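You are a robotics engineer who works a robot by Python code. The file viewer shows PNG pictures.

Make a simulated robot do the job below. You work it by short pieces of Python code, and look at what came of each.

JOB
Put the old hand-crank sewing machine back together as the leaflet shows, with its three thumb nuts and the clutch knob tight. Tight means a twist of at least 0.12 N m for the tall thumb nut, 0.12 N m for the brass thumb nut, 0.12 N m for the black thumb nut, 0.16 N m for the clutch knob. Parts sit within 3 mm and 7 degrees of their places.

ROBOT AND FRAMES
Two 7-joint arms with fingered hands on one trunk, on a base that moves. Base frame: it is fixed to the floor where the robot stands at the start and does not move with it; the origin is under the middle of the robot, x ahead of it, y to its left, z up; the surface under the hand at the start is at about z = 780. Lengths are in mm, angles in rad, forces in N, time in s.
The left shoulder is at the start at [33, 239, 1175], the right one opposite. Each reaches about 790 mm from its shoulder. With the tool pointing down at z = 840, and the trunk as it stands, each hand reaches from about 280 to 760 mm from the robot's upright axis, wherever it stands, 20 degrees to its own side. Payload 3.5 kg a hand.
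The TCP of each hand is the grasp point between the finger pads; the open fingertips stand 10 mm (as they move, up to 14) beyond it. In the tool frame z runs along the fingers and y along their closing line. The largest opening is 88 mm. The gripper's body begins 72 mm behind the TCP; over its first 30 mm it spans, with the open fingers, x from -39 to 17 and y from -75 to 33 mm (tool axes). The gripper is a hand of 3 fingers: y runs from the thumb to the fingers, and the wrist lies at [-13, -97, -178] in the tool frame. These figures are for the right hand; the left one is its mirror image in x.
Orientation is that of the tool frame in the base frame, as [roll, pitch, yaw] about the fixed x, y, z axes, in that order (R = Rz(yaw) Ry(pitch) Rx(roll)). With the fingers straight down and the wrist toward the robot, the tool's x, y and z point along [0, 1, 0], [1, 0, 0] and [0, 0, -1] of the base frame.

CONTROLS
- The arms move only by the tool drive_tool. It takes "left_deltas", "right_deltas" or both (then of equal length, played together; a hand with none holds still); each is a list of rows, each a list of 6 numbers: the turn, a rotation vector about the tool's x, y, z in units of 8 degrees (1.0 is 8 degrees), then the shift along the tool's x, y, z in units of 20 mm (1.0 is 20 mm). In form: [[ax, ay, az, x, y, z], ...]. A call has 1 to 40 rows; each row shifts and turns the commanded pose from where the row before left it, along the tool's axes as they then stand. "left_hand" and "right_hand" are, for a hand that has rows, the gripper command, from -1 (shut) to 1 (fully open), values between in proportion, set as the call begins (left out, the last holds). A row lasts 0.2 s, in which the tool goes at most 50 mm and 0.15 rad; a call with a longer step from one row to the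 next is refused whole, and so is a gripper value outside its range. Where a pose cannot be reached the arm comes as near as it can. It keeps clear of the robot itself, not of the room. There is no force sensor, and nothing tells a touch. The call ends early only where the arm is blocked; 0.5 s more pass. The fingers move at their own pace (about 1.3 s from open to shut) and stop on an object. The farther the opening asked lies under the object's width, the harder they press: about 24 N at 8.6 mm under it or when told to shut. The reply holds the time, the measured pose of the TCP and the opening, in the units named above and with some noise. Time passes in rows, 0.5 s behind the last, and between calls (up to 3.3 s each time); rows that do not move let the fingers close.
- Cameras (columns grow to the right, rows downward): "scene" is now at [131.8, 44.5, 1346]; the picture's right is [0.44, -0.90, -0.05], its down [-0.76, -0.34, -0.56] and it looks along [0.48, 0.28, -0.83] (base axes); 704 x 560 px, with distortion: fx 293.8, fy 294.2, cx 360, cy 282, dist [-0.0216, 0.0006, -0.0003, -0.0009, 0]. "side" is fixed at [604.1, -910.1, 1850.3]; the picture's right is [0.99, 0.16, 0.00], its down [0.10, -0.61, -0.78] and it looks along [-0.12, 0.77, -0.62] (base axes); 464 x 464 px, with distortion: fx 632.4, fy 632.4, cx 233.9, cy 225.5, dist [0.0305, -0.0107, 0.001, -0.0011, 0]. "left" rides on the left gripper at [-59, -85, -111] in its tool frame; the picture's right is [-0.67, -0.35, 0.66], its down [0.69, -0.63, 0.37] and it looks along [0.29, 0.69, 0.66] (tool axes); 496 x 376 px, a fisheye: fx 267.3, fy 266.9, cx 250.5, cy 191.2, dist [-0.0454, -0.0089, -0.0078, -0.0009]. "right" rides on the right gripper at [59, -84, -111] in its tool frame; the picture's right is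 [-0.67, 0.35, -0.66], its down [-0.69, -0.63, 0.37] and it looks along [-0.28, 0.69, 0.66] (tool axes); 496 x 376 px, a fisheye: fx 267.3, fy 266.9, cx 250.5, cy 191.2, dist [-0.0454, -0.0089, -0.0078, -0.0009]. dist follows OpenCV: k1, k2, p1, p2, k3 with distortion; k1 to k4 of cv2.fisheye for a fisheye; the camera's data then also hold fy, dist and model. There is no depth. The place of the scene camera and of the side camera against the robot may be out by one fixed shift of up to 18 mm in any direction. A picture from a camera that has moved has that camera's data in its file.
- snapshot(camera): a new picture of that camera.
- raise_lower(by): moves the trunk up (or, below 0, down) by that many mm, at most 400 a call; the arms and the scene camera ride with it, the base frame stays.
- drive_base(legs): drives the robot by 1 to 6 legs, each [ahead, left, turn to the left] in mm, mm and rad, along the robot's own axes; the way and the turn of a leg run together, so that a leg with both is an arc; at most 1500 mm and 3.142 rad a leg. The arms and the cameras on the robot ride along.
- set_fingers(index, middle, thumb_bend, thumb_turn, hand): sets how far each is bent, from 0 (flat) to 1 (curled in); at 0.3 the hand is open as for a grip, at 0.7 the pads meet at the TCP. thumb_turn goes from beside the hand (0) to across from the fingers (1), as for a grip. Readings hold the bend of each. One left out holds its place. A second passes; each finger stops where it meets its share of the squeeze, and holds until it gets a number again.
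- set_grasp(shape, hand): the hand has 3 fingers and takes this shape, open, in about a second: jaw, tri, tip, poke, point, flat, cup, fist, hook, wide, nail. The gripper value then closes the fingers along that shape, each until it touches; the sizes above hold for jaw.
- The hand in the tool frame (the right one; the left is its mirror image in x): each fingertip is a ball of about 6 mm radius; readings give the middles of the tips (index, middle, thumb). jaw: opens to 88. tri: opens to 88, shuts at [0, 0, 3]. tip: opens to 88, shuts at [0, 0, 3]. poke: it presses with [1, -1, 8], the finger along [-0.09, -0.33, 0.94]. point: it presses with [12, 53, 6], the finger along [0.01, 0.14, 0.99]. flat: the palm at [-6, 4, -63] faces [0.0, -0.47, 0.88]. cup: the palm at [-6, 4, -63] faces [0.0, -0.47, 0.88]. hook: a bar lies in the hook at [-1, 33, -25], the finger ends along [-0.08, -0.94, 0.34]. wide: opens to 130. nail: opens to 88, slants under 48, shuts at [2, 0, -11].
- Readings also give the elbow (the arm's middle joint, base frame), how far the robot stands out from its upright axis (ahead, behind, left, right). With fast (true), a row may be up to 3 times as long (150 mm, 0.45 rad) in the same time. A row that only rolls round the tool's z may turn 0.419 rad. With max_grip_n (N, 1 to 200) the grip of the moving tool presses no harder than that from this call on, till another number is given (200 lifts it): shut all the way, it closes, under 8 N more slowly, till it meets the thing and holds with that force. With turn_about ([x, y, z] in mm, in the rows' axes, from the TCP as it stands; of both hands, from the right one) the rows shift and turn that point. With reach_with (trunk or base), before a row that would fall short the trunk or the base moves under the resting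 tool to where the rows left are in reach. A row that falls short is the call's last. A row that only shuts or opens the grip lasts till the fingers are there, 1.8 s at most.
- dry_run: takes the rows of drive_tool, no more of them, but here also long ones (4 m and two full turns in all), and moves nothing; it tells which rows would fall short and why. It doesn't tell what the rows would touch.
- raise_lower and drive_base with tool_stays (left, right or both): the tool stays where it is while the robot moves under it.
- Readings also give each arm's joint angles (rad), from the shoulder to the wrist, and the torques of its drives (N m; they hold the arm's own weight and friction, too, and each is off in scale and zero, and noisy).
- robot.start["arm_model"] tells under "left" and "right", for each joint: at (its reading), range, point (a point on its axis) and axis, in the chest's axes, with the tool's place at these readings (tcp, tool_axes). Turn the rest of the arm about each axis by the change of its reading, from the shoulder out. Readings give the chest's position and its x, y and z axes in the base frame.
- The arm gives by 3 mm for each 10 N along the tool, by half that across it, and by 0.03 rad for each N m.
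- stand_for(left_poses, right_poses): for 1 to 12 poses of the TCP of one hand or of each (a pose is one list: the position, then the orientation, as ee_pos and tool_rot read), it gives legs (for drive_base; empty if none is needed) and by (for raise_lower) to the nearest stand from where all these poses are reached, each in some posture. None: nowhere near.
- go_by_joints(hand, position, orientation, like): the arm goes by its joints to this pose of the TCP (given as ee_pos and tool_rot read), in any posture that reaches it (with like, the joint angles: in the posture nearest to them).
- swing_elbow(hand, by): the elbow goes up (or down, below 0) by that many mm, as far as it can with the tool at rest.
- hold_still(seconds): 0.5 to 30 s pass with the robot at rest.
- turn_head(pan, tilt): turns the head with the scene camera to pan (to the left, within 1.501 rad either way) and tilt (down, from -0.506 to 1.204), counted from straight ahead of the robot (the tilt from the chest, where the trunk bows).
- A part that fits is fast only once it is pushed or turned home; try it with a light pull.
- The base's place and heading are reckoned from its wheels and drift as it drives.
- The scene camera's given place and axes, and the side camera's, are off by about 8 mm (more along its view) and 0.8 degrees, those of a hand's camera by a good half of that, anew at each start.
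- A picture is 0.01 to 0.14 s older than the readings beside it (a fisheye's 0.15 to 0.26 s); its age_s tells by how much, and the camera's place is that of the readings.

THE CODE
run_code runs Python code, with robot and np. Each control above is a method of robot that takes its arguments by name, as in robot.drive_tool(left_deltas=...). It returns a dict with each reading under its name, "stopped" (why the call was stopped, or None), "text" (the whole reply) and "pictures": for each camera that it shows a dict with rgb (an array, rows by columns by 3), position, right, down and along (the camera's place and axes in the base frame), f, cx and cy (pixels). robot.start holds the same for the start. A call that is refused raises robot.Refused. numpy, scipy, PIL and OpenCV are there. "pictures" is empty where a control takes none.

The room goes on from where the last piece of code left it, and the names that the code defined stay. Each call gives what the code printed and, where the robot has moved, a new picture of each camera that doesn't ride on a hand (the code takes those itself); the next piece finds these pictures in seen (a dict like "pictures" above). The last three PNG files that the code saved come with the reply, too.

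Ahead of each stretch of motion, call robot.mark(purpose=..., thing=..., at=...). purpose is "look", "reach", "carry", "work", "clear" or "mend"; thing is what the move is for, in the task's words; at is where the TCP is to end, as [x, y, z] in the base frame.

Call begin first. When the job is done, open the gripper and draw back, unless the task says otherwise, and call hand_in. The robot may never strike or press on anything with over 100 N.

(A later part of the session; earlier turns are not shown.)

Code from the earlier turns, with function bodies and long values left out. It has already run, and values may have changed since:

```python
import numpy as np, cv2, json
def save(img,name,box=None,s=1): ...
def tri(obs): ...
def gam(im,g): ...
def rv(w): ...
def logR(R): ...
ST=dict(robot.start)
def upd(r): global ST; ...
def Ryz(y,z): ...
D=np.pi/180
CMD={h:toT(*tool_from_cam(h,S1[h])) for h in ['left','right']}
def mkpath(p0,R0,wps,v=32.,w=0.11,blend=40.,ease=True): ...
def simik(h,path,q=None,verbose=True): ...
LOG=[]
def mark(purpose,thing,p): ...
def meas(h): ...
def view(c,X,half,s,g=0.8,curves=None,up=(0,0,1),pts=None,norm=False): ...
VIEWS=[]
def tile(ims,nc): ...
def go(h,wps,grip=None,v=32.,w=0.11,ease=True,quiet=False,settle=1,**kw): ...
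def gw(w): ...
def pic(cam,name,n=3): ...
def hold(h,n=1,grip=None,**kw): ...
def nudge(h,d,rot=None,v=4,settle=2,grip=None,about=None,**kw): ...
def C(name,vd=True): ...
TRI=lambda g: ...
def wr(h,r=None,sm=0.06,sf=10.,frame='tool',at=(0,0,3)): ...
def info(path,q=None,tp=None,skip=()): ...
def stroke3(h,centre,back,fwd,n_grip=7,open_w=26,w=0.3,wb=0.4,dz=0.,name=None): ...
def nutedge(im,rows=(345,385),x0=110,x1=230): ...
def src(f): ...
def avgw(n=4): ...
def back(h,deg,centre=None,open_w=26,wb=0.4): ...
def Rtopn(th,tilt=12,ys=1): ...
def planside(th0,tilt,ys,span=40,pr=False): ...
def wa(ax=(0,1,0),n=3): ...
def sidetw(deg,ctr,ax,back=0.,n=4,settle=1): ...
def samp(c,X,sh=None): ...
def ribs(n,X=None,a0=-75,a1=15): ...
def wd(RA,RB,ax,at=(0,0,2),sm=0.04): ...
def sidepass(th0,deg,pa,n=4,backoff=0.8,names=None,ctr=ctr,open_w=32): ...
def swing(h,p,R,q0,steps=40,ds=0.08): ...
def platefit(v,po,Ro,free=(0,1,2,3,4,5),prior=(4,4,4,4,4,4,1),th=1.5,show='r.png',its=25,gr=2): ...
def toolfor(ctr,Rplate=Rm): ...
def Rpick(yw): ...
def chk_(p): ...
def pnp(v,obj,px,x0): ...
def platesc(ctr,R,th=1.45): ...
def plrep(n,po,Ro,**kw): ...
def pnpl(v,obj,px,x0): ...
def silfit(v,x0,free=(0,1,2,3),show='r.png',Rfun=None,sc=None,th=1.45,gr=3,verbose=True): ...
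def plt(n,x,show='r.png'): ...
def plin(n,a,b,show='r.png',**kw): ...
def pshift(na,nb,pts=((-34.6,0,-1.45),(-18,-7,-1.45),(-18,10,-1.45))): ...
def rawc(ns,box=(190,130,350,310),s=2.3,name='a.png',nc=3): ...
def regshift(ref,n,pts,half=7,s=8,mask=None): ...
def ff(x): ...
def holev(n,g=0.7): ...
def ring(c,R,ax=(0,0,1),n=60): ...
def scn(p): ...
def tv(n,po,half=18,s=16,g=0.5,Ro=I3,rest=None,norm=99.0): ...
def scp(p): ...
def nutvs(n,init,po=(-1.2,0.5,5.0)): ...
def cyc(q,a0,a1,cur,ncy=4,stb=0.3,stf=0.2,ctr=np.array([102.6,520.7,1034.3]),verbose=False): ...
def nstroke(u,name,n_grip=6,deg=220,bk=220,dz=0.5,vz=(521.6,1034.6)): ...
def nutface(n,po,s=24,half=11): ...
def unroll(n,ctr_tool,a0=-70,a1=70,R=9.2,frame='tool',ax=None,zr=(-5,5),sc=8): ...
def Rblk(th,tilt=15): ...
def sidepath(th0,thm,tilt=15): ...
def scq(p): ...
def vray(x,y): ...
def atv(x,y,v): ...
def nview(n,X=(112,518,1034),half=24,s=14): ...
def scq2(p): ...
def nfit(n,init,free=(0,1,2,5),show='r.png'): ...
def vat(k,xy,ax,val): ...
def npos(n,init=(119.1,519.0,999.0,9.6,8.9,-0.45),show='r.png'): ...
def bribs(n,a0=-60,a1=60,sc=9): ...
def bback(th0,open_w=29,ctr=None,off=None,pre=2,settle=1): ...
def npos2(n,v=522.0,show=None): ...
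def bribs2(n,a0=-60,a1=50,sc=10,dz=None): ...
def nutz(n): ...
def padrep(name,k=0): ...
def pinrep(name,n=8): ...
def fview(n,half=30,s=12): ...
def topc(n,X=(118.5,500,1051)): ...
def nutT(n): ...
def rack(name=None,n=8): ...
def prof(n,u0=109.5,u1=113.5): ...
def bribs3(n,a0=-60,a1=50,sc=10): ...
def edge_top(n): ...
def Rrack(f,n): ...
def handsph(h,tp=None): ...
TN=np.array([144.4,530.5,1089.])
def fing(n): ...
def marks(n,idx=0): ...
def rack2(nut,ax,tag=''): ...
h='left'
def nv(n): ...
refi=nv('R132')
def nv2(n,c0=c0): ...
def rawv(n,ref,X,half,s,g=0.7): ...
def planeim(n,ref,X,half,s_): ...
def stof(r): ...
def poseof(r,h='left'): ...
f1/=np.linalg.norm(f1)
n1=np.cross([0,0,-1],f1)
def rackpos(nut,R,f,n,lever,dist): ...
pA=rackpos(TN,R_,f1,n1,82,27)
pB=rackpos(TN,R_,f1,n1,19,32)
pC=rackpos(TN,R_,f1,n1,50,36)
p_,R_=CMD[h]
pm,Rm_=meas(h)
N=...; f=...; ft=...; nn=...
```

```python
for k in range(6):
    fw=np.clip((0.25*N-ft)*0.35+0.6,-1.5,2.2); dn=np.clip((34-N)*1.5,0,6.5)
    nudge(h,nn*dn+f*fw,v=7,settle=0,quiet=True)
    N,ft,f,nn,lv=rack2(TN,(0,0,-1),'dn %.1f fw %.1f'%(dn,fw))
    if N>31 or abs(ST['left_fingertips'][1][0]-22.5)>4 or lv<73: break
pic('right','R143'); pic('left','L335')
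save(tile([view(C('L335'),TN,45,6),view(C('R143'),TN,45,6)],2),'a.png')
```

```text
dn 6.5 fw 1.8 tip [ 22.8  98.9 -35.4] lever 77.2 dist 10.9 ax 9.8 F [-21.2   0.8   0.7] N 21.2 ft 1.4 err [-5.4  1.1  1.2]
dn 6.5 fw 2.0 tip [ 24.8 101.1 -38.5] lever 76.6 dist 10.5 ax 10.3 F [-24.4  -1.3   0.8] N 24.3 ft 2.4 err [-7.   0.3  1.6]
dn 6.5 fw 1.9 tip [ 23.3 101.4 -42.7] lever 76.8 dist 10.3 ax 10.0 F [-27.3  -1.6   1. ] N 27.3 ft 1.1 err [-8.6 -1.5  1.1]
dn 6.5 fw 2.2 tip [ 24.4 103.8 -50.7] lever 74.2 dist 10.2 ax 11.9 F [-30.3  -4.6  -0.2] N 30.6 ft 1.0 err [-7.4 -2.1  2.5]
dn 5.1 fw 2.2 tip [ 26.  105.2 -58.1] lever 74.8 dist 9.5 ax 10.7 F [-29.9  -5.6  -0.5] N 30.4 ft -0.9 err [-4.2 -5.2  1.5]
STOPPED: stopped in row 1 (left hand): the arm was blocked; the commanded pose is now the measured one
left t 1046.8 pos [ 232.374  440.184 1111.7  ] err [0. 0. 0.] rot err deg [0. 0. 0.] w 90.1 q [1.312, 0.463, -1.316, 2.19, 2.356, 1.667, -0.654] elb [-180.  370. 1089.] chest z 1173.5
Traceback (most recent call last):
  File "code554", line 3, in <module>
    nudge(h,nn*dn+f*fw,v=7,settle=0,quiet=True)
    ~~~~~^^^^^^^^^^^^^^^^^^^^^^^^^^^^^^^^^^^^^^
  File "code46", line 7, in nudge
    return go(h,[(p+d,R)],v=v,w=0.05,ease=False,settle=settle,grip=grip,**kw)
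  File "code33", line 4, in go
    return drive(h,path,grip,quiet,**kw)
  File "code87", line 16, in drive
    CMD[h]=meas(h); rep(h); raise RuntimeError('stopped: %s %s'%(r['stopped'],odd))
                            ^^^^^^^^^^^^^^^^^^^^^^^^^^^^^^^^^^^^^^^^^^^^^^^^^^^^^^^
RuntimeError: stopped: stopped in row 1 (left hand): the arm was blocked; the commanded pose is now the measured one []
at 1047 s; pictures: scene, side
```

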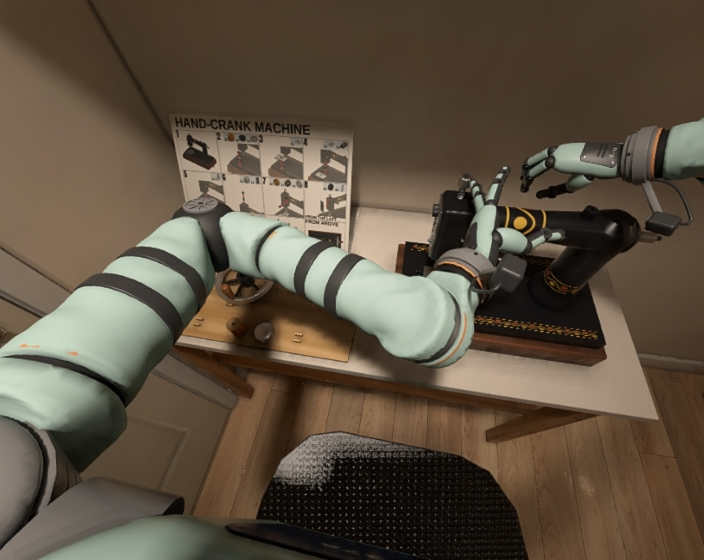

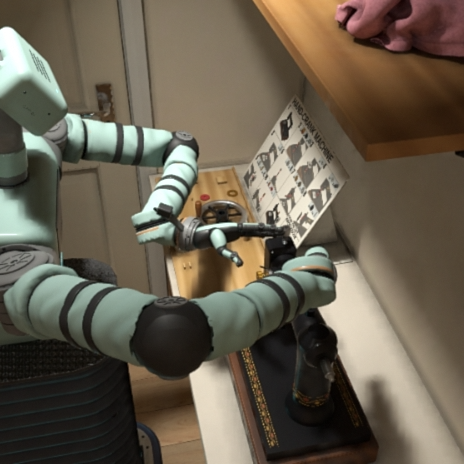

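```python
N,ft,f,nn,lv=rack2(TN,(0,0,-1),'now'); print(f,nn)
for hh,cmd,r in LOG[-9:]+[l for l in LOG if l[0]=='left' and (1025<l[2]['clock']<1027 or 1015.5<l[2]['clock']<1018 or 995<l[2]['clock']<997.5)]:
    p_,R_=poseof(r); print(round(r['clock'],1),'rot err',np.degrees(logR(R_@cmd[1].T)).round(1),'pos err',(p_-cmd[0]).round(1),'tau',np.round(r['left_joint torques'],1),'q',np.round(r['left_joint angles'],2),r['stopped'])
pic('right','R144'); pic('left','L336')
save(tile([view(C('L336'),TN,45,6),view(C('R144'),TN,45,6)],2),'a.png')
```

```text
now tip [ 24.8  97.3 -32.4] lever 87.1 dist 22.9 ax 17.6 F [ 3.2 -0.1  0.4] N 3.2 ft -0.1 err [0. 0. 0.]
[0.074 0.997 0.   ] [-0.997  0.074 -0.   ]
1041.6 rot err [ 0.2 -0.7 -1.8] pos err [-0.7  1.2  0.9] tau [13.5 -4.5  4.8  5.5 -0.4 -2.7  0.1] q [ 1.24  0.68 -1.29  2.29  2.46  1.39 -0.48] None
1042.1 rot err [ 0.1 -0.6 -1.1] pos err [-2.4  1.4  0.6] tau [14.  -6.1  4.6  6.1 -0.3 -3.2  0. ] q [ 1.25  0.65 -1.29  2.29  2.46  1.42 -0.5 ] None
1042.8 rot err [ 0.1 -0.3 -0.8] pos err [-3.4  2.   1.4] tau [14.4 -7.4  5.   5.9 -0.4 -3.6  0. ] q [ 1.26  0.63 -1.3   2.27  2.45  1.45 -0.52] None
1043.4 rot err [-0.1 -0.2 -0.2] pos err [-5.4  1.1  1.2] tau [13.9 -8.   4.3  5.7 -0.  -3.9  0.1] q [ 1.26  0.6  -1.3   2.26  2.44  1.48 -0.53] None
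1043.8 rot err [ 0.  -0.2  0.5] pos err [-7.   0.3  1.6] tau [14.9 -9.4  4.4  5.4 -0.1 -4.3  0.1] q [ 1.27  0.58 -1.3   2.24  2.44  1.5  -0.55] None
1044.4 rot err [-0.1 -0.   1.1] pos err [-8.6 -1.5  1.1] tau [ 15.2 -10.9   4.2   5.6   0.   -4.8   0.1] q [ 1.28  0.55 -1.3   2.22  2.43  1.53 -0.56] None
1045.1 rot err [0.4 0.3 0.7] pos err [-7.4 -2.1  2.5] tau [ 15.7 -11.1   5.1   5.1  -0.2  -5.2   0.1] q [ 1.29  0.53 -1.3   2.2   2.43  1.53 -0.57] None
1045.7 rot err [0.5 0.2 0.7] pos err [-4.2 -5.2  1.5] tau [ 15.8 -10.8   5.4   4.8  -0.3  -5.2   0.1] q [ 1.3   0.51 -1.3   2.18  2.43  1.52 -0.57] None
1046.8 rot err [1.7 1.5 3.6] pos err [  1.  -18.6   6.7] tau [11.3  2.3  6.   1.2 -0.6  0.1 -0.3] q [ 1.31  0.46 -1.32  2.19  2.36  1.67 -0.65] stopped in row 1 (left hand): the arm was blocked; the commanded pose is now the measured one
995.7 rot err [ 6.2 -0.8 -0.8] pos err [  3.  -13.7  17.3] tau [ 0.   9.  -3.1 -7.5  7.8  2.6  0. ] q [ 1.32  0.53 -1.83  1.92  1.96  1.96 -1.63] None
996.4 rot err [ 6.5 -0.7 -1. ] pos err [  3.  -13.8  17.3] tau [-0.   9.3 -2.9 -7.7  8.   2.9  0.2] q [ 1.31  0.52 -1.84  1.92  1.95  1.96 -1.63] None
997.1 rot err [ 5.5 -0.2 -0.8] pos err [  1.5 -13.6   6. ] tau [17.9 11.5 11.1 -6.1  2.4  2.   0.3] q [ 1.3   0.52 -1.85  1.9   1.95  1.96 -1.62] None
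1015.6 rot err [-0.4  0.4  3. ] pos err [-25.9   6.9  -1.2] tau [ 18.1 -19.1   5.   11.2  -0.8  -6.3  -0.3] q [ 1.27  0.67 -1.3   2.05  2.57  0.98 -0.24] None
1016.3 rot err [0.1 1.  3. ] pos err [-26.2   5.9   1. ] tau [ 15.  -19.    1.2  10.5   0.7  -5.8   0.1] q [ 1.28  0.67 -1.3   2.04  2.58  0.98 -0.25] None
1017.0 rot err [-0.5  0.2  3.2] pos err [-27.9   7.2  -1.2] tau [ 18.9 -21.    4.   12.8  -0.3  -6.7  -0.2] q [ 1.27  0.66 -1.3   2.03  2.57  0.98 -0.24] None
1017.6 rot err [0.  1.9 4.2] pos err [-31.   11.1  -1.4] tau [12.9 -9.9  3.1  9.2  0.2 -3.5  0.1] q [ 1.28  0.7  -1.3   2.05  2.59  0.98 -0.25] stopped in row 1 (left hand): the arm was blocked; the commanded pose is now the measured one
1025.3 rot err [-0.4  0.3  3.9] pos err [-14.5  -2.5  -1.5] tau [ 17.  -16.2   3.9   6.    0.2  -6.    0.2] q [ 1.25  0.62 -1.31  2.11  2.49  1.21 -0.36] None
1025.7 rot err [-0.1  0.5  3.8] pos err [-14.5  -6.7  -0.8] tau [ 17.8 -17.    4.9   6.    0.1  -6.2   0.2] q [ 1.25  0.62 -1.31  2.11  2.5   1.21 -0.36] None
1026.1 rot err [0.  0.6 3.5] pos err [-13.6  -9.3  -0.8] tau [ 17.5 -15.5   5.4   5.6   0.   -6.2   0.1] q [ 1.25  0.62 -1.3   2.1   2.5   1.2  -0.36] None
1026.9 rot err [-0.2  2.1  6.9] pos err [-15.7  -5.8  -3.2] tau [14.2 -7.   5.5  5.5 -0.2 -3.2 -0.1] q [ 1.25  0.64 -1.31  2.14  2.48  1.3  -0.41] stopped in row 1 (left hand): the arm was blocked; the commanded pose is now the measured one
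at 1047 s; pictures: a.png
```

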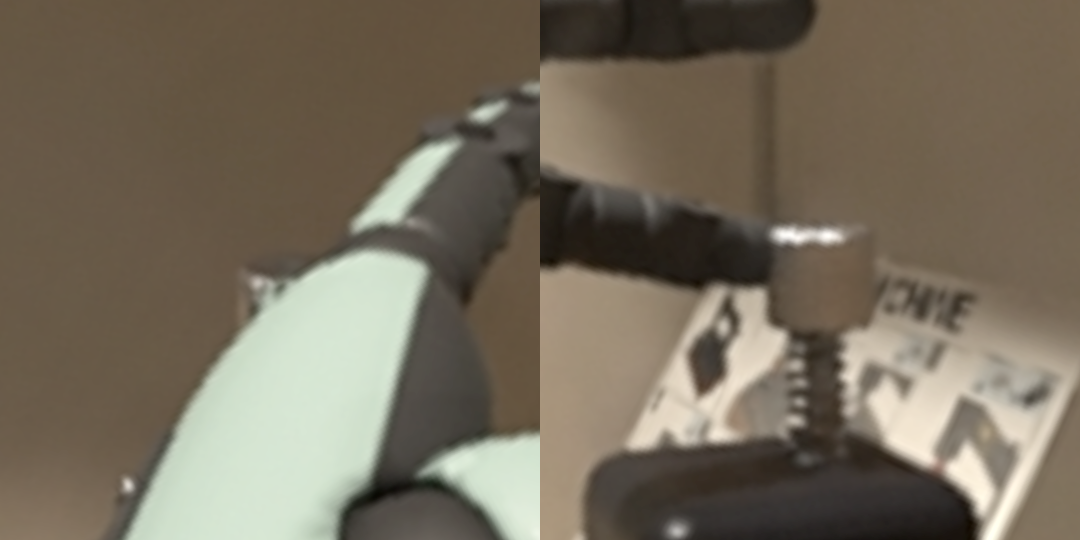

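```python
def hlz(n,refn='R132'):
    g=nv(n); a=cv2.GaussianBlur(np.minimum(refi,60),(0,0),3); b=cv2.GaussianBlur(np.minimum(g,60),(0,0),3)
    Wm=np.eye(2,3,dtype=np.float32); m2=np.zeros(refi.shape,np.uint8); m2[500:690,100:560]=1; m2[400:520,300:400]=0; m2[440:520,120:290]=1; m2[440:520,410:540]=1
    cc,Wm=cv2.findTransformECC(a,b,Wm,cv2.MOTION_TRANSLATION,(3,200,1e-6),m2,1)
    g2=cv2.warpAffine(g,Wm,g.shape[::-1],flags=cv2.INTER_LINEAR|cv2.WARP_INVERSE_MAP)
    sub=np.clip(g2[70:170,260:440]-150,0,None); yy,xx=np.mgrid[70:170,260:440]
    print(n,'cc %.3f'%cc,'shift',Wm[:,2].round(1),'hl y %.2f x %.2f'%((sub*yy).sum()/(sub.sum()+1)/10,(sub*xx).sum()/(sub.sum()+1)/10),int(sub.sum())); return g2
s_=10
ims=[np.repeat(gam(hlz(n).clip(0,255).astype(np.uint8),0.6)[50:560,150:550,None],3,2) for n in ['R128','R129','R130','R131','R132','R136','R140','R141','R144']]
save(tile(ims,5),'a.png')
```

```text
R128 cc 0.991 shift [-6.9 -5.5] hl y 13.45 x 32.93 68092
R129 cc 0.987 shift [-10.7  -5.7] hl y 13.59 x 33.54 83585
R130 cc 0.984 shift [-10.2  -7. ] hl y 13.71 x 33.66 80836
R131 cc 0.996 shift [-12.9  -4.9] hl y 13.32 x 33.17 85771
R132 cc 1.000 shift [-0.  0.] hl y 13.29 x 33.14 68841
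R136 cc 0.986 shift [16.1  9.7] hl y 13.08 x 32.86 68800
R140 cc 0.993 shift [-11.9  -6.6] hl y 13.48 x 32.85 81424
R141 cc 0.993 shift [-14.2  -7.6] hl y 13.51 x 33.62 66531
R144 cc 0.965 shift [4.9 7. ] hl y 13.45 x 33.95 109753
at 1047 s; pictures: a.png
```

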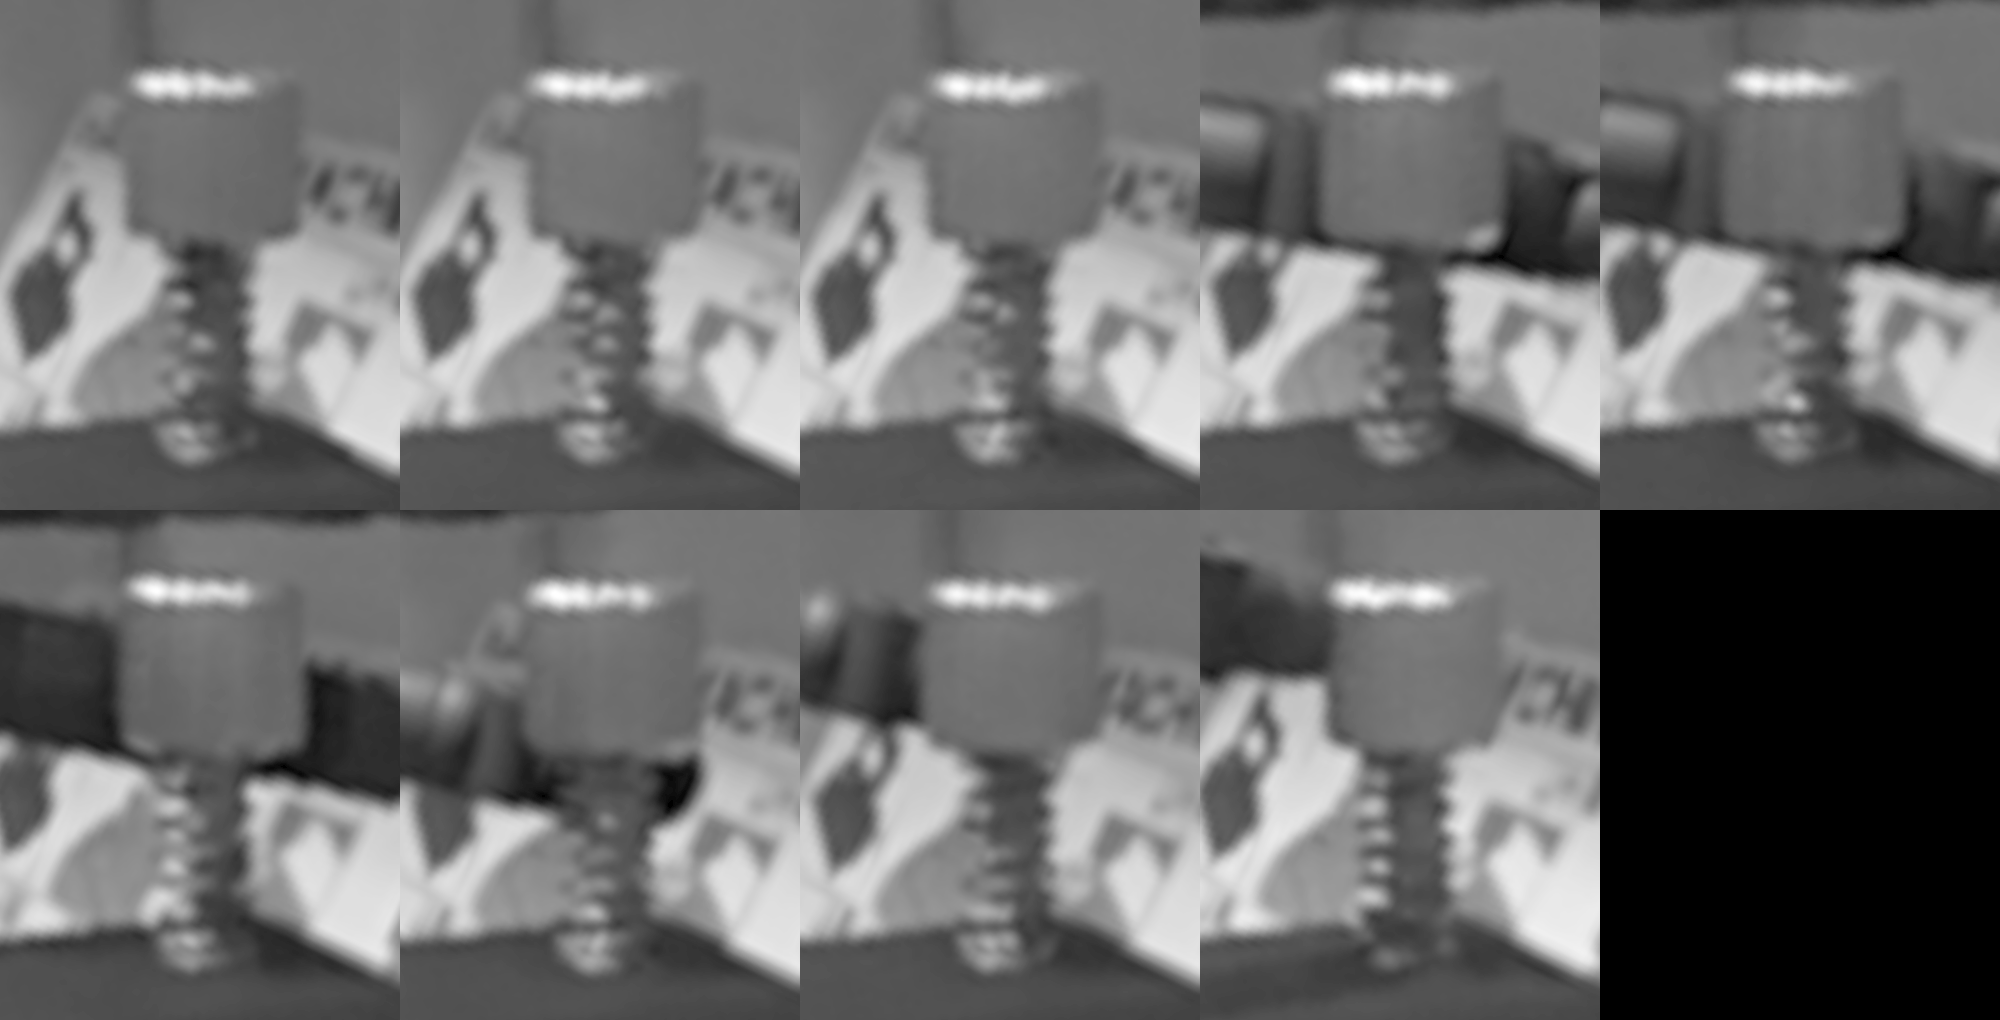

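```python
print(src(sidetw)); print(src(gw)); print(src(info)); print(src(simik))
for g in (26,28,30,34,45,60): print(g,np.round(TRI(g),1).tolist())
def Rhs(az,tilt=0):
    z=np.array([np.cos(az*D),np.sin(az*D),0]); y=np.array([-z[1],z[0],0]); R=Ryz(y,z); return rv(y*tilt*D)@R
print(Rhs(10),CMD[h])
TN2=np.array([144.4,530.5,1089.])
def pside(az,zt=2.0,back=0,tilt=0):
    R=Rhs(az,tilt); return TN2-R@np.array([0,0,zt+back]),R
for a0 in (85,75,65):
    wps=[pside(a0,back=45),pside(a0)]; path=mkpath(*CMD[h],wps,v=25,w=0.1)
    info(path); n0_=len(path)
    for a1 in (20,0,-15):
        info(path+[pside(a) for a in np.arange(a0,a1-1,-5)],skip=n0_)
```

```text
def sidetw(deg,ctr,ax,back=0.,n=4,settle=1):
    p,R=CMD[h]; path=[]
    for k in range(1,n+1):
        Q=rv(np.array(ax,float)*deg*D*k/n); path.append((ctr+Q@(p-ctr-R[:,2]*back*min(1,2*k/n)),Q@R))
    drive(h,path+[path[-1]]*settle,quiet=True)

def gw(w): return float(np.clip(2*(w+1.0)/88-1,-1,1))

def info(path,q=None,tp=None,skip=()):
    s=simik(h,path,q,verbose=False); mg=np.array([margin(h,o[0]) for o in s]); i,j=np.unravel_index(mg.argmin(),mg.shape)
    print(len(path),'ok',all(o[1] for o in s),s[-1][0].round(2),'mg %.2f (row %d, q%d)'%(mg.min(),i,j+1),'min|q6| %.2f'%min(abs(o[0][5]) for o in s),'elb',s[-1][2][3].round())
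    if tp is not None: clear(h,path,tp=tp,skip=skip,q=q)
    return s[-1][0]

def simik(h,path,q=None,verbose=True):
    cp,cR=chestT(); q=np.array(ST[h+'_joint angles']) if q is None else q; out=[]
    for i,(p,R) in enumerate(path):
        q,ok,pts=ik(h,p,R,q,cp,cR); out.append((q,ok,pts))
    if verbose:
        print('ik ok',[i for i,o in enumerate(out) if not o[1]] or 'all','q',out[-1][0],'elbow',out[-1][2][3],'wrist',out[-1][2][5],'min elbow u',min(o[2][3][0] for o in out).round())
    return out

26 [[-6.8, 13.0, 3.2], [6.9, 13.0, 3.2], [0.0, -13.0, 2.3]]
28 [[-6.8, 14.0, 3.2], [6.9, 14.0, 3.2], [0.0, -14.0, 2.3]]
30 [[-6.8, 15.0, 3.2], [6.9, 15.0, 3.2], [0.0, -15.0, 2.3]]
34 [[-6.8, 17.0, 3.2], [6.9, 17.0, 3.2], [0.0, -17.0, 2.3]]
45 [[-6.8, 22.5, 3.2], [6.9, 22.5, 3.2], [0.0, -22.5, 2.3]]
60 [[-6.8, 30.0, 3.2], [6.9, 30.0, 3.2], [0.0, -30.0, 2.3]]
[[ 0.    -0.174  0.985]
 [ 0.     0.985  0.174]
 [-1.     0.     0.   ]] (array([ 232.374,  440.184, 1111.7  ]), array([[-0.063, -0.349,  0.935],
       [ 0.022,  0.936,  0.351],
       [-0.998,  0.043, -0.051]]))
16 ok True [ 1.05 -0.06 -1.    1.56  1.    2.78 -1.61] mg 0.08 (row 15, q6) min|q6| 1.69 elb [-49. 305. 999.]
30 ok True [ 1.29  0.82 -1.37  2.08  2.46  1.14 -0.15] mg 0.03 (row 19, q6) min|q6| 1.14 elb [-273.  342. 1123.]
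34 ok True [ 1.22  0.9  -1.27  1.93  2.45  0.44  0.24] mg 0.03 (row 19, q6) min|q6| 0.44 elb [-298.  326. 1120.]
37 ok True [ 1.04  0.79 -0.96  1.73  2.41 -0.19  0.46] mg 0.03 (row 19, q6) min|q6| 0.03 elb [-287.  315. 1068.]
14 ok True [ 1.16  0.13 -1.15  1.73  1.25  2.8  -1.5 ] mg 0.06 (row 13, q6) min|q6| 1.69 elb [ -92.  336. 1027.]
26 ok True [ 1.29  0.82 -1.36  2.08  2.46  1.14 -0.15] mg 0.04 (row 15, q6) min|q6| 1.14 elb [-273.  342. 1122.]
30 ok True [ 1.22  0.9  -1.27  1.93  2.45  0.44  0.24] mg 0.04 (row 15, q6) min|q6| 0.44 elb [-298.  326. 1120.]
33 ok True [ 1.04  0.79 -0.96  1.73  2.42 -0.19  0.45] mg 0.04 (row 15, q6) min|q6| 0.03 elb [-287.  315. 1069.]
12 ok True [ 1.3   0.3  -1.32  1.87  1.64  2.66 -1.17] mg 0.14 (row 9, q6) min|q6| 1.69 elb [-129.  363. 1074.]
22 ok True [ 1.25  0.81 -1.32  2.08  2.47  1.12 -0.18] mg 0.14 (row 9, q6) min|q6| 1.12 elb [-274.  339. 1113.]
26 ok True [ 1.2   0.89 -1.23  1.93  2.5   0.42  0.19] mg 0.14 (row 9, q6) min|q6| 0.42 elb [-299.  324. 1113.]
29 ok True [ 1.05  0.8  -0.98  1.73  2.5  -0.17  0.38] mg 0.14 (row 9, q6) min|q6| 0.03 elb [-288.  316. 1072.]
at 1047 s; pictures: none, as the robot has not moved
```

```python
TILT=20
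wps=[pside(62,back=42,tilt=TILT),pside(62,back=12,tilt=TILT)]; path=mkpath(*CMD[h],wps,v=25,w=0.1)
info(path); info(path+[pside(a,tilt=TILT) for a in np.arange(62,-1,-4)])
mark('mend','tall thumb nut',pside(62,tilt=TILT)[0])
upd(robot.set_grasp(shape='tri',hand='left')); print(ST['left_fingertips'])
go(h,wps,grip=gw(32),v=25,w=0.1,settle=3,max_grip_n=200)
print(ST['left_fingertips'])
pic('right','R145'); pic('left','L337')
def tipsw(h):
    p_,R_=meas(h); return p_+np.array(ST[h+'_fingertips'])@R_.T
print(tipsw(h))
save(tile([view(C('L337'),TN,45,8,pts=tipsw(h)),view(C('R145'),TN,45,8,pts=tipsw(h))],2),'a.png')
```

```text
12 ok True [ 1.6   0.43 -1.39  1.99  2.24  2.73 -1.14] mg 0.04 (row 9, q6) min|q6| 1.68 elb [-136.  384. 1173.]
28 ok False [ 0.73 -0.37  0.1   2.02  2.83  1.89 -2.9 ] mg 0.03 (row 21, q5) min|q6| 1.46 elb [ -6. 230. 951.]
[[-7.6, 52.6, 1.7], [8.1, 52.3, 2.9], [0.2, -48.9, 0.7]]
left t 1051.5 pos [ 143.857  529.781 1090.4  ] err [ 5.633 10.897 -3.388] rot err deg [-0.249 -0.48  -3.543] w 32.6 q [1.567, 0.436, -1.354, 1.993, 2.328, 2.562, -1.054] elb [-145.  387. 1163.] chest z 1172.7
[[-6.8, 22.0, 3.2], [7.2, 22.1, 3.1], [0.1, -23.1, 3.0]]
[[ 127.854  545.858 1095.49 ]
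 [ 125.323  541.689 1082.366]
 [ 165.009  520.065 1089.499]]
at 1051 s; pictures: scene, side, a.png
```

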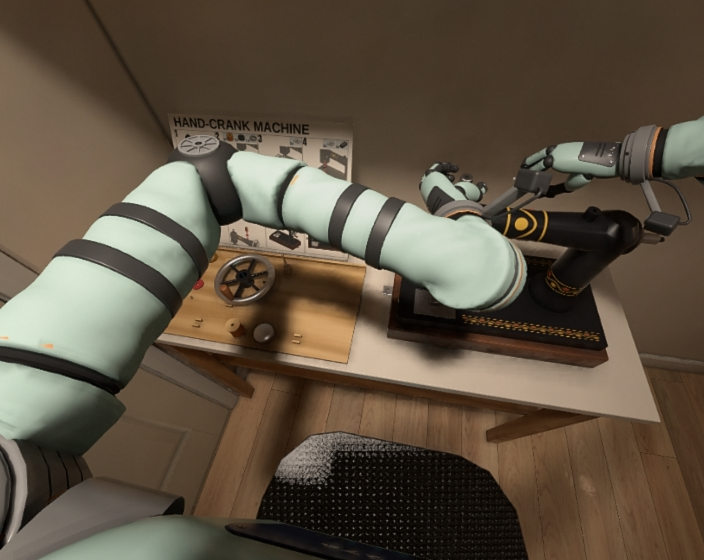

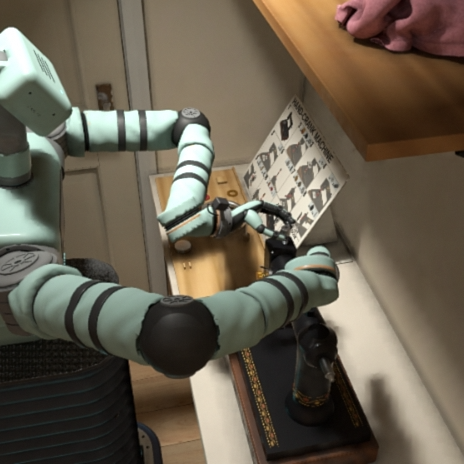

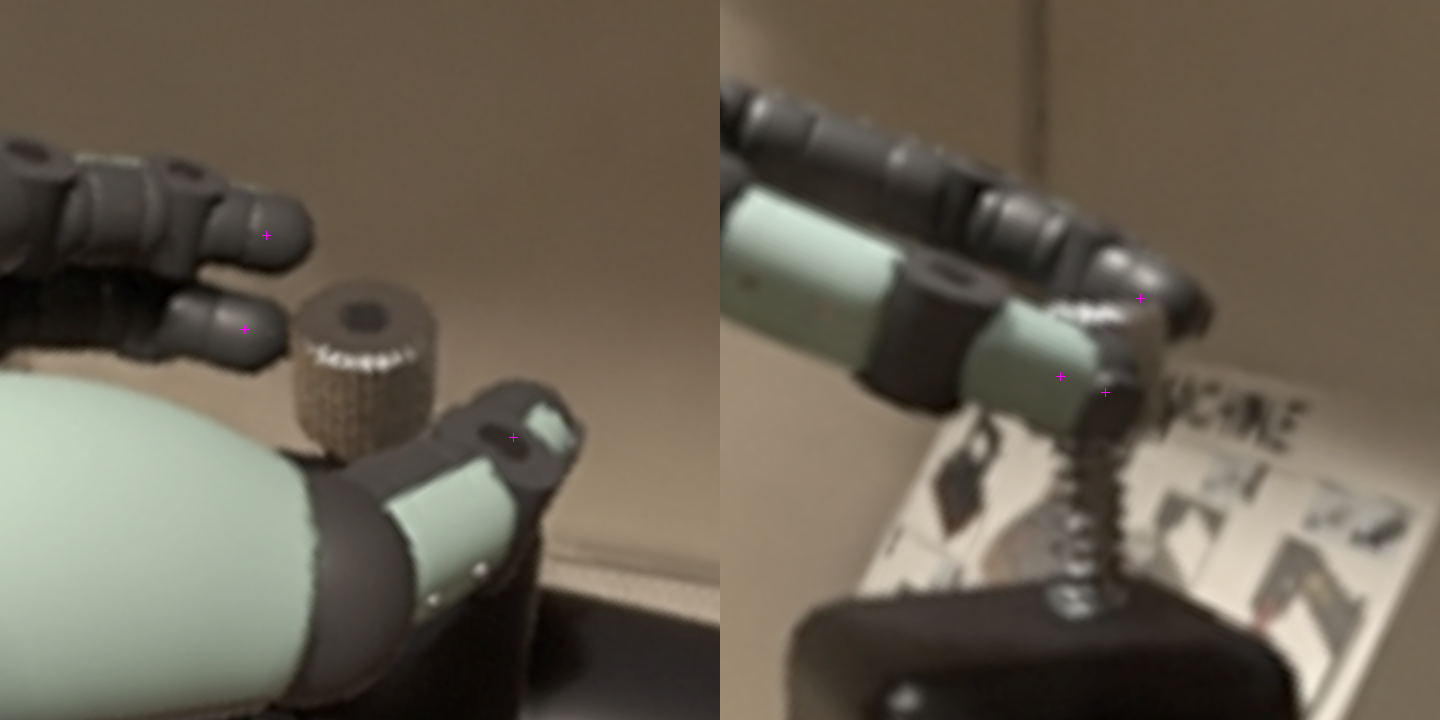

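```python
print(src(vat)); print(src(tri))
CMD[h]=meas(h); print(CMD[h])
def vray(k,xy):
    c,o,ex,ey,s=VIEWS[k]; P=o+ex*xy[0]/s+ey*xy[1]/s; d=P-c['position']; return c['position'],d/np.linalg.norm(d)
o1,d1=vray(-2,(363,317)); 
for z in (1094,1095,1096,1097,1098): print(z,(o1+d1*(z-o1[2])/d1[2]).round(1))
ims=[view(C('L337'),TN,16,24,curves=[ring(np.array([144.4,530.5,z]),8.9,(0,0,1)) for z in (1096,1080)]),view(C('R145'),TN,16,24,curves=[ring(np.array([144.4,530.5,z]),8.9,(0,0,1)) for z in (1096,1080)],pts=tipsw(h))]
save(tile(ims,2),'a.png')
for tl in (20,15,10,5):
    for a1 in (30,20,10,0):
        print(tl,a1,end=' '); info([pside(a,tilt=tl) for a in np.arange(58,a1-1,-2)])
```

```text
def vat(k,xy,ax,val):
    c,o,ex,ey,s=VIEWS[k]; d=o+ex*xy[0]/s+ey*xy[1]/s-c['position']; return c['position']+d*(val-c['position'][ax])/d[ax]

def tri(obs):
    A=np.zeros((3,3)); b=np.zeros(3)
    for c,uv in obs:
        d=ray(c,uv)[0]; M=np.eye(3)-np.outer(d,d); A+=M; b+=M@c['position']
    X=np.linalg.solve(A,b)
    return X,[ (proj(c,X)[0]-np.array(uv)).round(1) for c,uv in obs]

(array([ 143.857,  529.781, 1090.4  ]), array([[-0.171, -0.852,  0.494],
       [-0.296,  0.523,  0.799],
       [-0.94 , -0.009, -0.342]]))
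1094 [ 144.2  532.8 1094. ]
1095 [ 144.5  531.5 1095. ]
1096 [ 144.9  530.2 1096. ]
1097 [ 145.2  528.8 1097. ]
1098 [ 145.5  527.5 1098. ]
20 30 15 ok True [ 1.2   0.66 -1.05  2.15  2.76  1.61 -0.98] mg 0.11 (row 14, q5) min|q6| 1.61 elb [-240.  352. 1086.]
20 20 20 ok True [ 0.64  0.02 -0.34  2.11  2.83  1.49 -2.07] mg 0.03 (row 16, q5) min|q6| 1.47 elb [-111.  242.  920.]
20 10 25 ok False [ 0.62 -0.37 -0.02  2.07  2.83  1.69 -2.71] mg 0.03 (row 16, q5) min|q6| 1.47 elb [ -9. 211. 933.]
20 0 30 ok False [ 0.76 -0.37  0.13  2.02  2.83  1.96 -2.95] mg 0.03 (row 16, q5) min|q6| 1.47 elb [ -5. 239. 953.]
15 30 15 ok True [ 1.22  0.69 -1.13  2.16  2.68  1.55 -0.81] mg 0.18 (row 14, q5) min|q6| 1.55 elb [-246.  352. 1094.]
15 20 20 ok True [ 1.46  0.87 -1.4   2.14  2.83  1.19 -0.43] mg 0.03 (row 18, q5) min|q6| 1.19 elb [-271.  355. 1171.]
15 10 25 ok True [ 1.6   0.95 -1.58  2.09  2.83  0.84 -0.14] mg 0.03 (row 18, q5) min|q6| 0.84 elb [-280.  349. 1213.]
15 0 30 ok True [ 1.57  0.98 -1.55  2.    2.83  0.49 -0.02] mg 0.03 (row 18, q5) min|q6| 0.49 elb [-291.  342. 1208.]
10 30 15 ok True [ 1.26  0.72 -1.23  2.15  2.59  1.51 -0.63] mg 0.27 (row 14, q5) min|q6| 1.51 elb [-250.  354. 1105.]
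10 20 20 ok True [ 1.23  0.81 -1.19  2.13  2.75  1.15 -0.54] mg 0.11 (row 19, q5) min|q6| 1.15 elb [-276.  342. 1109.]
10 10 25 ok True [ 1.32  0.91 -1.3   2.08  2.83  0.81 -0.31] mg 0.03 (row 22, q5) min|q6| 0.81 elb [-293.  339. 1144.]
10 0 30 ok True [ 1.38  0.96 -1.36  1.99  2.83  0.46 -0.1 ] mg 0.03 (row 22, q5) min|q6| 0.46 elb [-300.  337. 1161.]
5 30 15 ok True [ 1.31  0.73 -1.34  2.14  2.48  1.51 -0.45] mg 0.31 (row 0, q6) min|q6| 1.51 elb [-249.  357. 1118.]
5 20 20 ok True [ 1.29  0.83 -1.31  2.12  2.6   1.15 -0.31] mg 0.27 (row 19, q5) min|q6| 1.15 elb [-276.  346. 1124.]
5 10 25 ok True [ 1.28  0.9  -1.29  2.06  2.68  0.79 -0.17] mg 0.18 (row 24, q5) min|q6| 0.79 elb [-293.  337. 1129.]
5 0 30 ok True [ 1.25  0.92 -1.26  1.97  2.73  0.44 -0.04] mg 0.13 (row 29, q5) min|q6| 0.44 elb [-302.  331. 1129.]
at 1051 s; pictures: a.png
```

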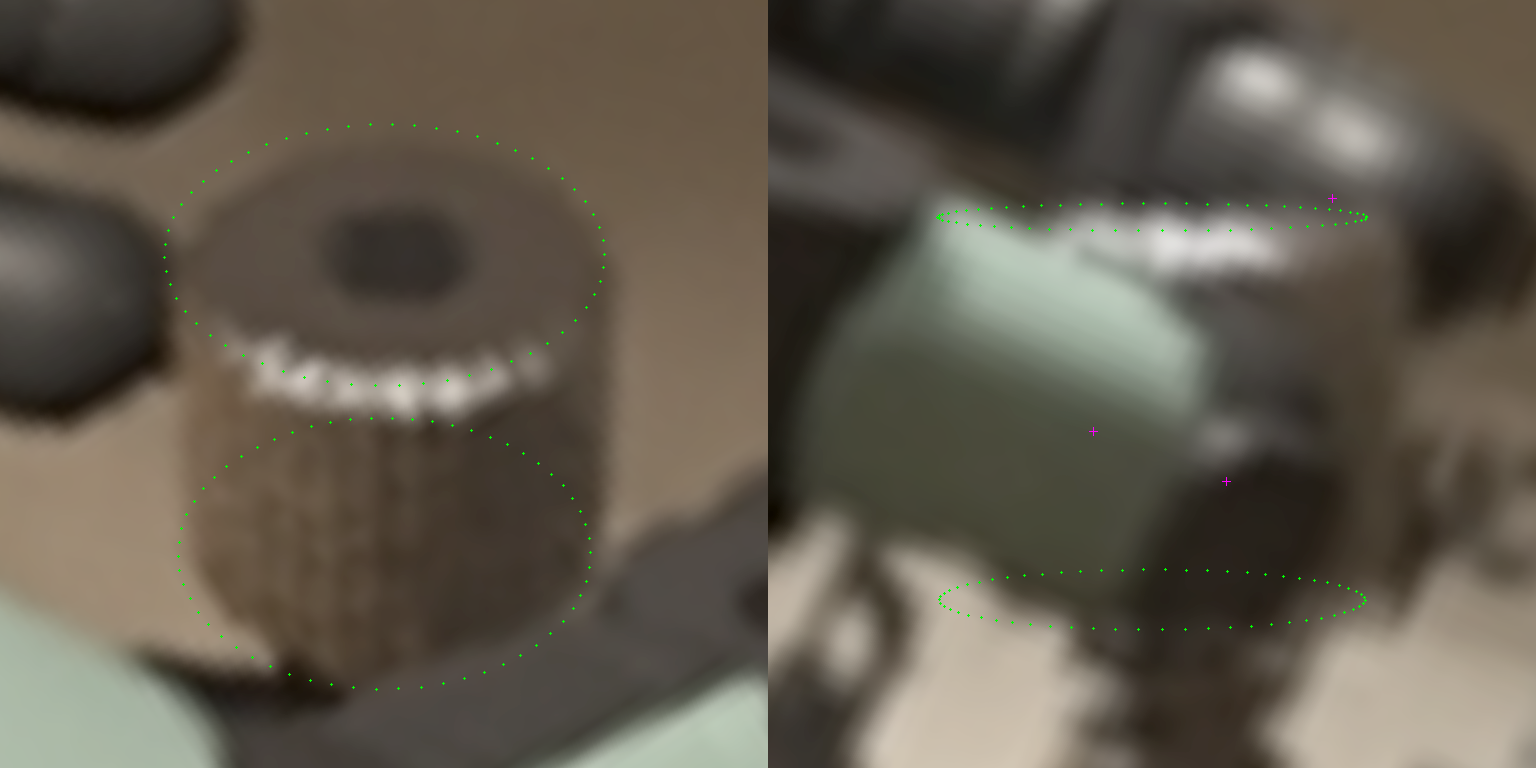

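```python
TN2=np.array([144.8,530.3,1087.9]); TILT=6
def pside(az,zt=2.3,back=0,tilt=0):
    R=Rhs(az,tilt); return TN2-R@np.array([0.15,0,zt+back]),R
mark('work','tall thumb nut',pside(62,tilt=TILT)[0])
go(h,[pside(62,tilt=TILT)],v=6,w=0.07,grip=gw(26),settle=2)
print(ST['left_fingertips'],tipsw(h))
pic('right','R146'); pic('left','L338')
cur=[ring(TN2+[0,0,z],8.9,(0,0,1)) for z in (8,-8)]
save(tile([view(C('L338'),TN2,26,14,curves=cur,pts=tipsw(h)),view(C('R146'),TN2,26,14,curves=cur,pts=tipsw(h))],2),'a.png')
```

```text
left t 1053.3 pos [ 142.721  530.74  1087.2  ] err [-1.013  2.445 -1.09 ] rot err deg [-0.055 -0.501  0.111] w 26.1 q [1.644, 0.386, -1.562, 1.948, 2.059, 2.74, -0.901] elb [-125.  390. 1174.] chest z 1172.2
[[-6.0, 20.2, 2.8], [9.0, 20.5, 3.7], [0.3, -20.5, 3.8]] [[ 126.414  543.209 1092.72 ]
 [ 125.965  542.741 1077.704]
 [ 162.598  524.462 1086.684]]
at 1053 s; pictures: scene, side, a.png
```

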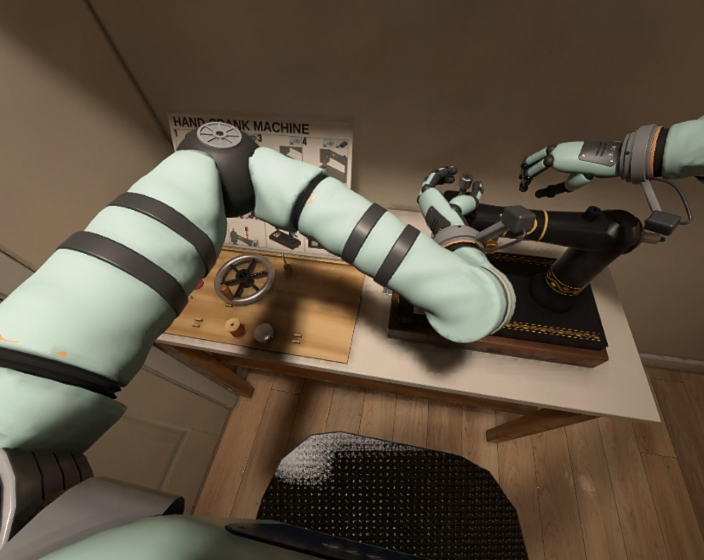

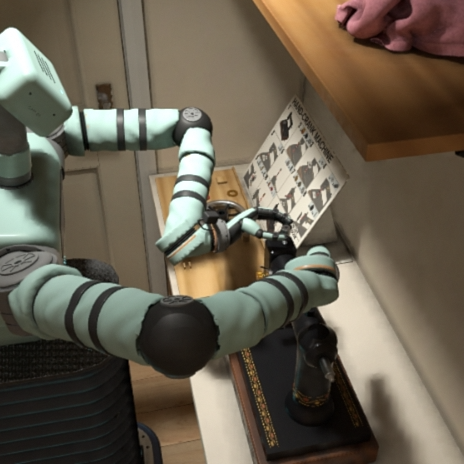

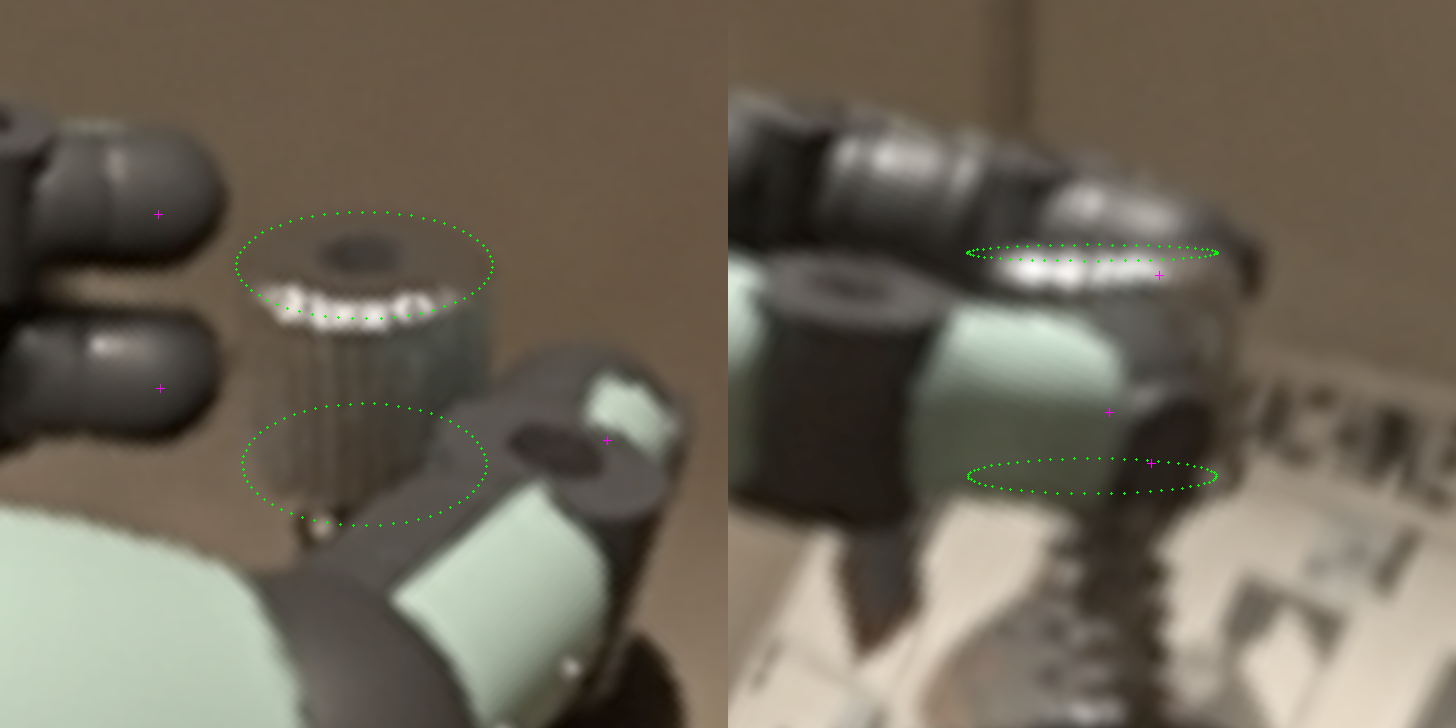

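```python
nudge(h,(0.9,-2.1,2.3),v=4,settle=2)
print(ST['left_fingertips'],tipsw(h))
hold(h,3,grip=gw(15)); print(ST['left_fingertips'],tipsw(h),wr(h,sm=0.3,sf=60,frame='tool')[0])
pic('right','R147'); pic('left','L339')
save(tile([view(C('L339'),TN2,26,14,curves=cur,pts=tipsw(h)),view(C('R147'),TN2,26,14,curves=cur,pts=tipsw(h))],2),'a.png')
```

```text
left t 1053.9 pos [ 143.706  528.236 1089.7  ] err [-0.928  2.041 -0.89 ] rot err deg [-0.129 -0.385  0.107] w 26.1 q [1.66, 0.384, -1.567, 1.955, 2.058, 2.761, -0.909] elb [-124.  391. 1178.] chest z 1172.2
[[-6.0, 20.2, 2.8], [9.0, 20.5, 3.7], [0.3, -20.5, 3.8]] [[ 127.411  540.714 1095.237]
 [ 126.932  540.226 1080.222]
 [ 163.582  521.956 1089.152]]
left t 1055.1 pos [ 143.706  528.236 1089.7  ] err [-0.928  2.041 -0.89 ] rot err deg [-0.129 -0.385  0.107] w 15.5 q [1.66, 0.384, -1.567, 1.955, 2.058, 2.763, -0.909] elb [-124.  391. 1178.] chest z 1173.1
[[-6.4, 13.6, 3.2], [8.7, 13.6, 2.1], [0.7, -15.0, 3.2]] [[ 133.447  538.015 1095.64 ]
 [ 132.297  535.62  1080.735]
 [ 158.424  523.964 1088.778]] [-0.4  0.1 -0.9]
at 1055 s; pictures: scene, side, a.png
```

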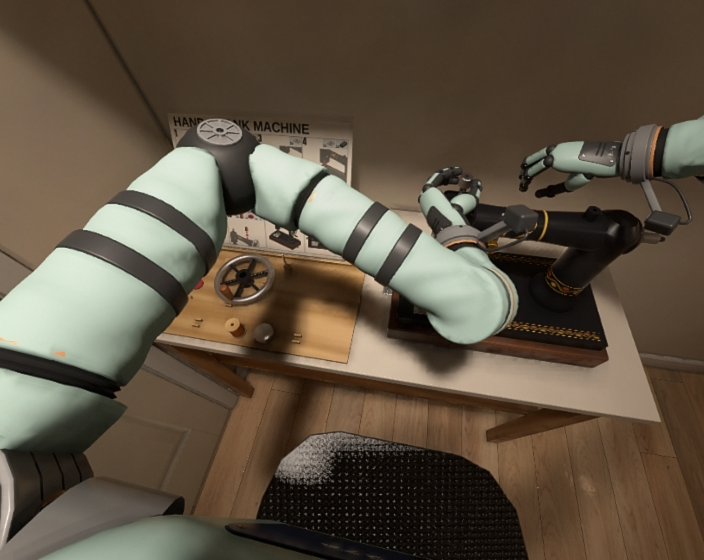

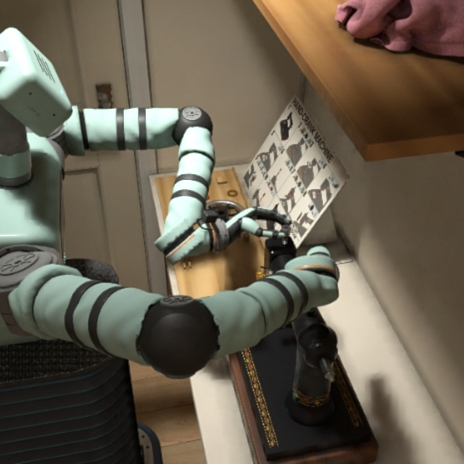

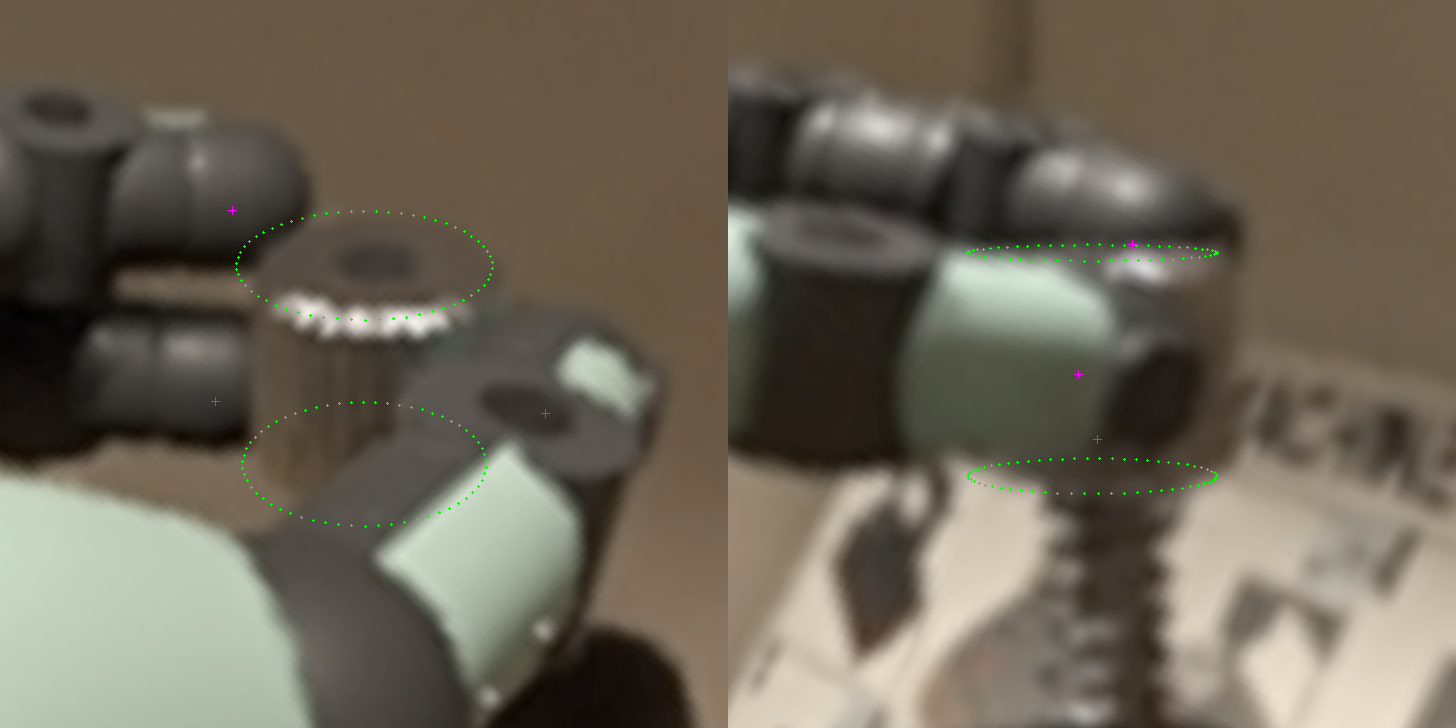

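```python
nudge(h,(0.3,0,-1.3),v=1.0,settle=1,grip=gw(20),quiet=True)
print(ST['left_fingertips'],tipsw(h))
hold(h,3,grip=gw(12),quiet=True); print(ST['left_width'],ST['left_fingertips'],tipsw(h),wr(h,sm=0.3,sf=60,frame='tool')[0])
pic('left','L340')
T=np.array(ST['left_fingertips'])
if abs(T[0,1]-T[1,1])<2 and T[1,0]-T[0,0]<17:
    hold(h,4,grip=gw(7),quiet=True); print(ST['left_width'],ST['left_fingertips'],tipsw(h),wr(h,sm=0.3,sf=60,frame='tool')[0])
pic('right','R148'); pic('left','L341')
save(tile([view(C('L341'),TN2,26,14,curves=cur,pts=tipsw(h)),view(C('R148'),TN2,26,14,curves=cur,pts=tipsw(h))],2),'a.png')
```

```text
[[-6.9, 16.5, 3.7], [7.4, 15.9, 3.2], [0.0, -17.1, 2.3]] [[ 130.949  539.979 1094.272]
 [ 130.654  537.918 1080.103]
 [ 159.756  522.47  1087.781]]
16.3 [[-6.4, 12.1, 3.2], [7.4, 12.0, 3.1], [-0.2, -13.8, 2.1]] [[ 134.685  537.422 1093.737]
 [ 134.172  535.985 1080.02 ]
 [ 156.84   523.8   1087.901]] [-0.7  0.4 -1.8]
13.1 [[-7.2, 11.0, 2.8], [6.8, 11.2, 3.0], [0.0, -12.0, 1.7]] [[ 135.434  536.446 1094.683]
 [ 134.787  535.393 1080.734]
 [ 154.983  524.081 1087.828]] [-0.7  0.1 -0.1]
at 1059 s; pictures: scene, side, a.png
```

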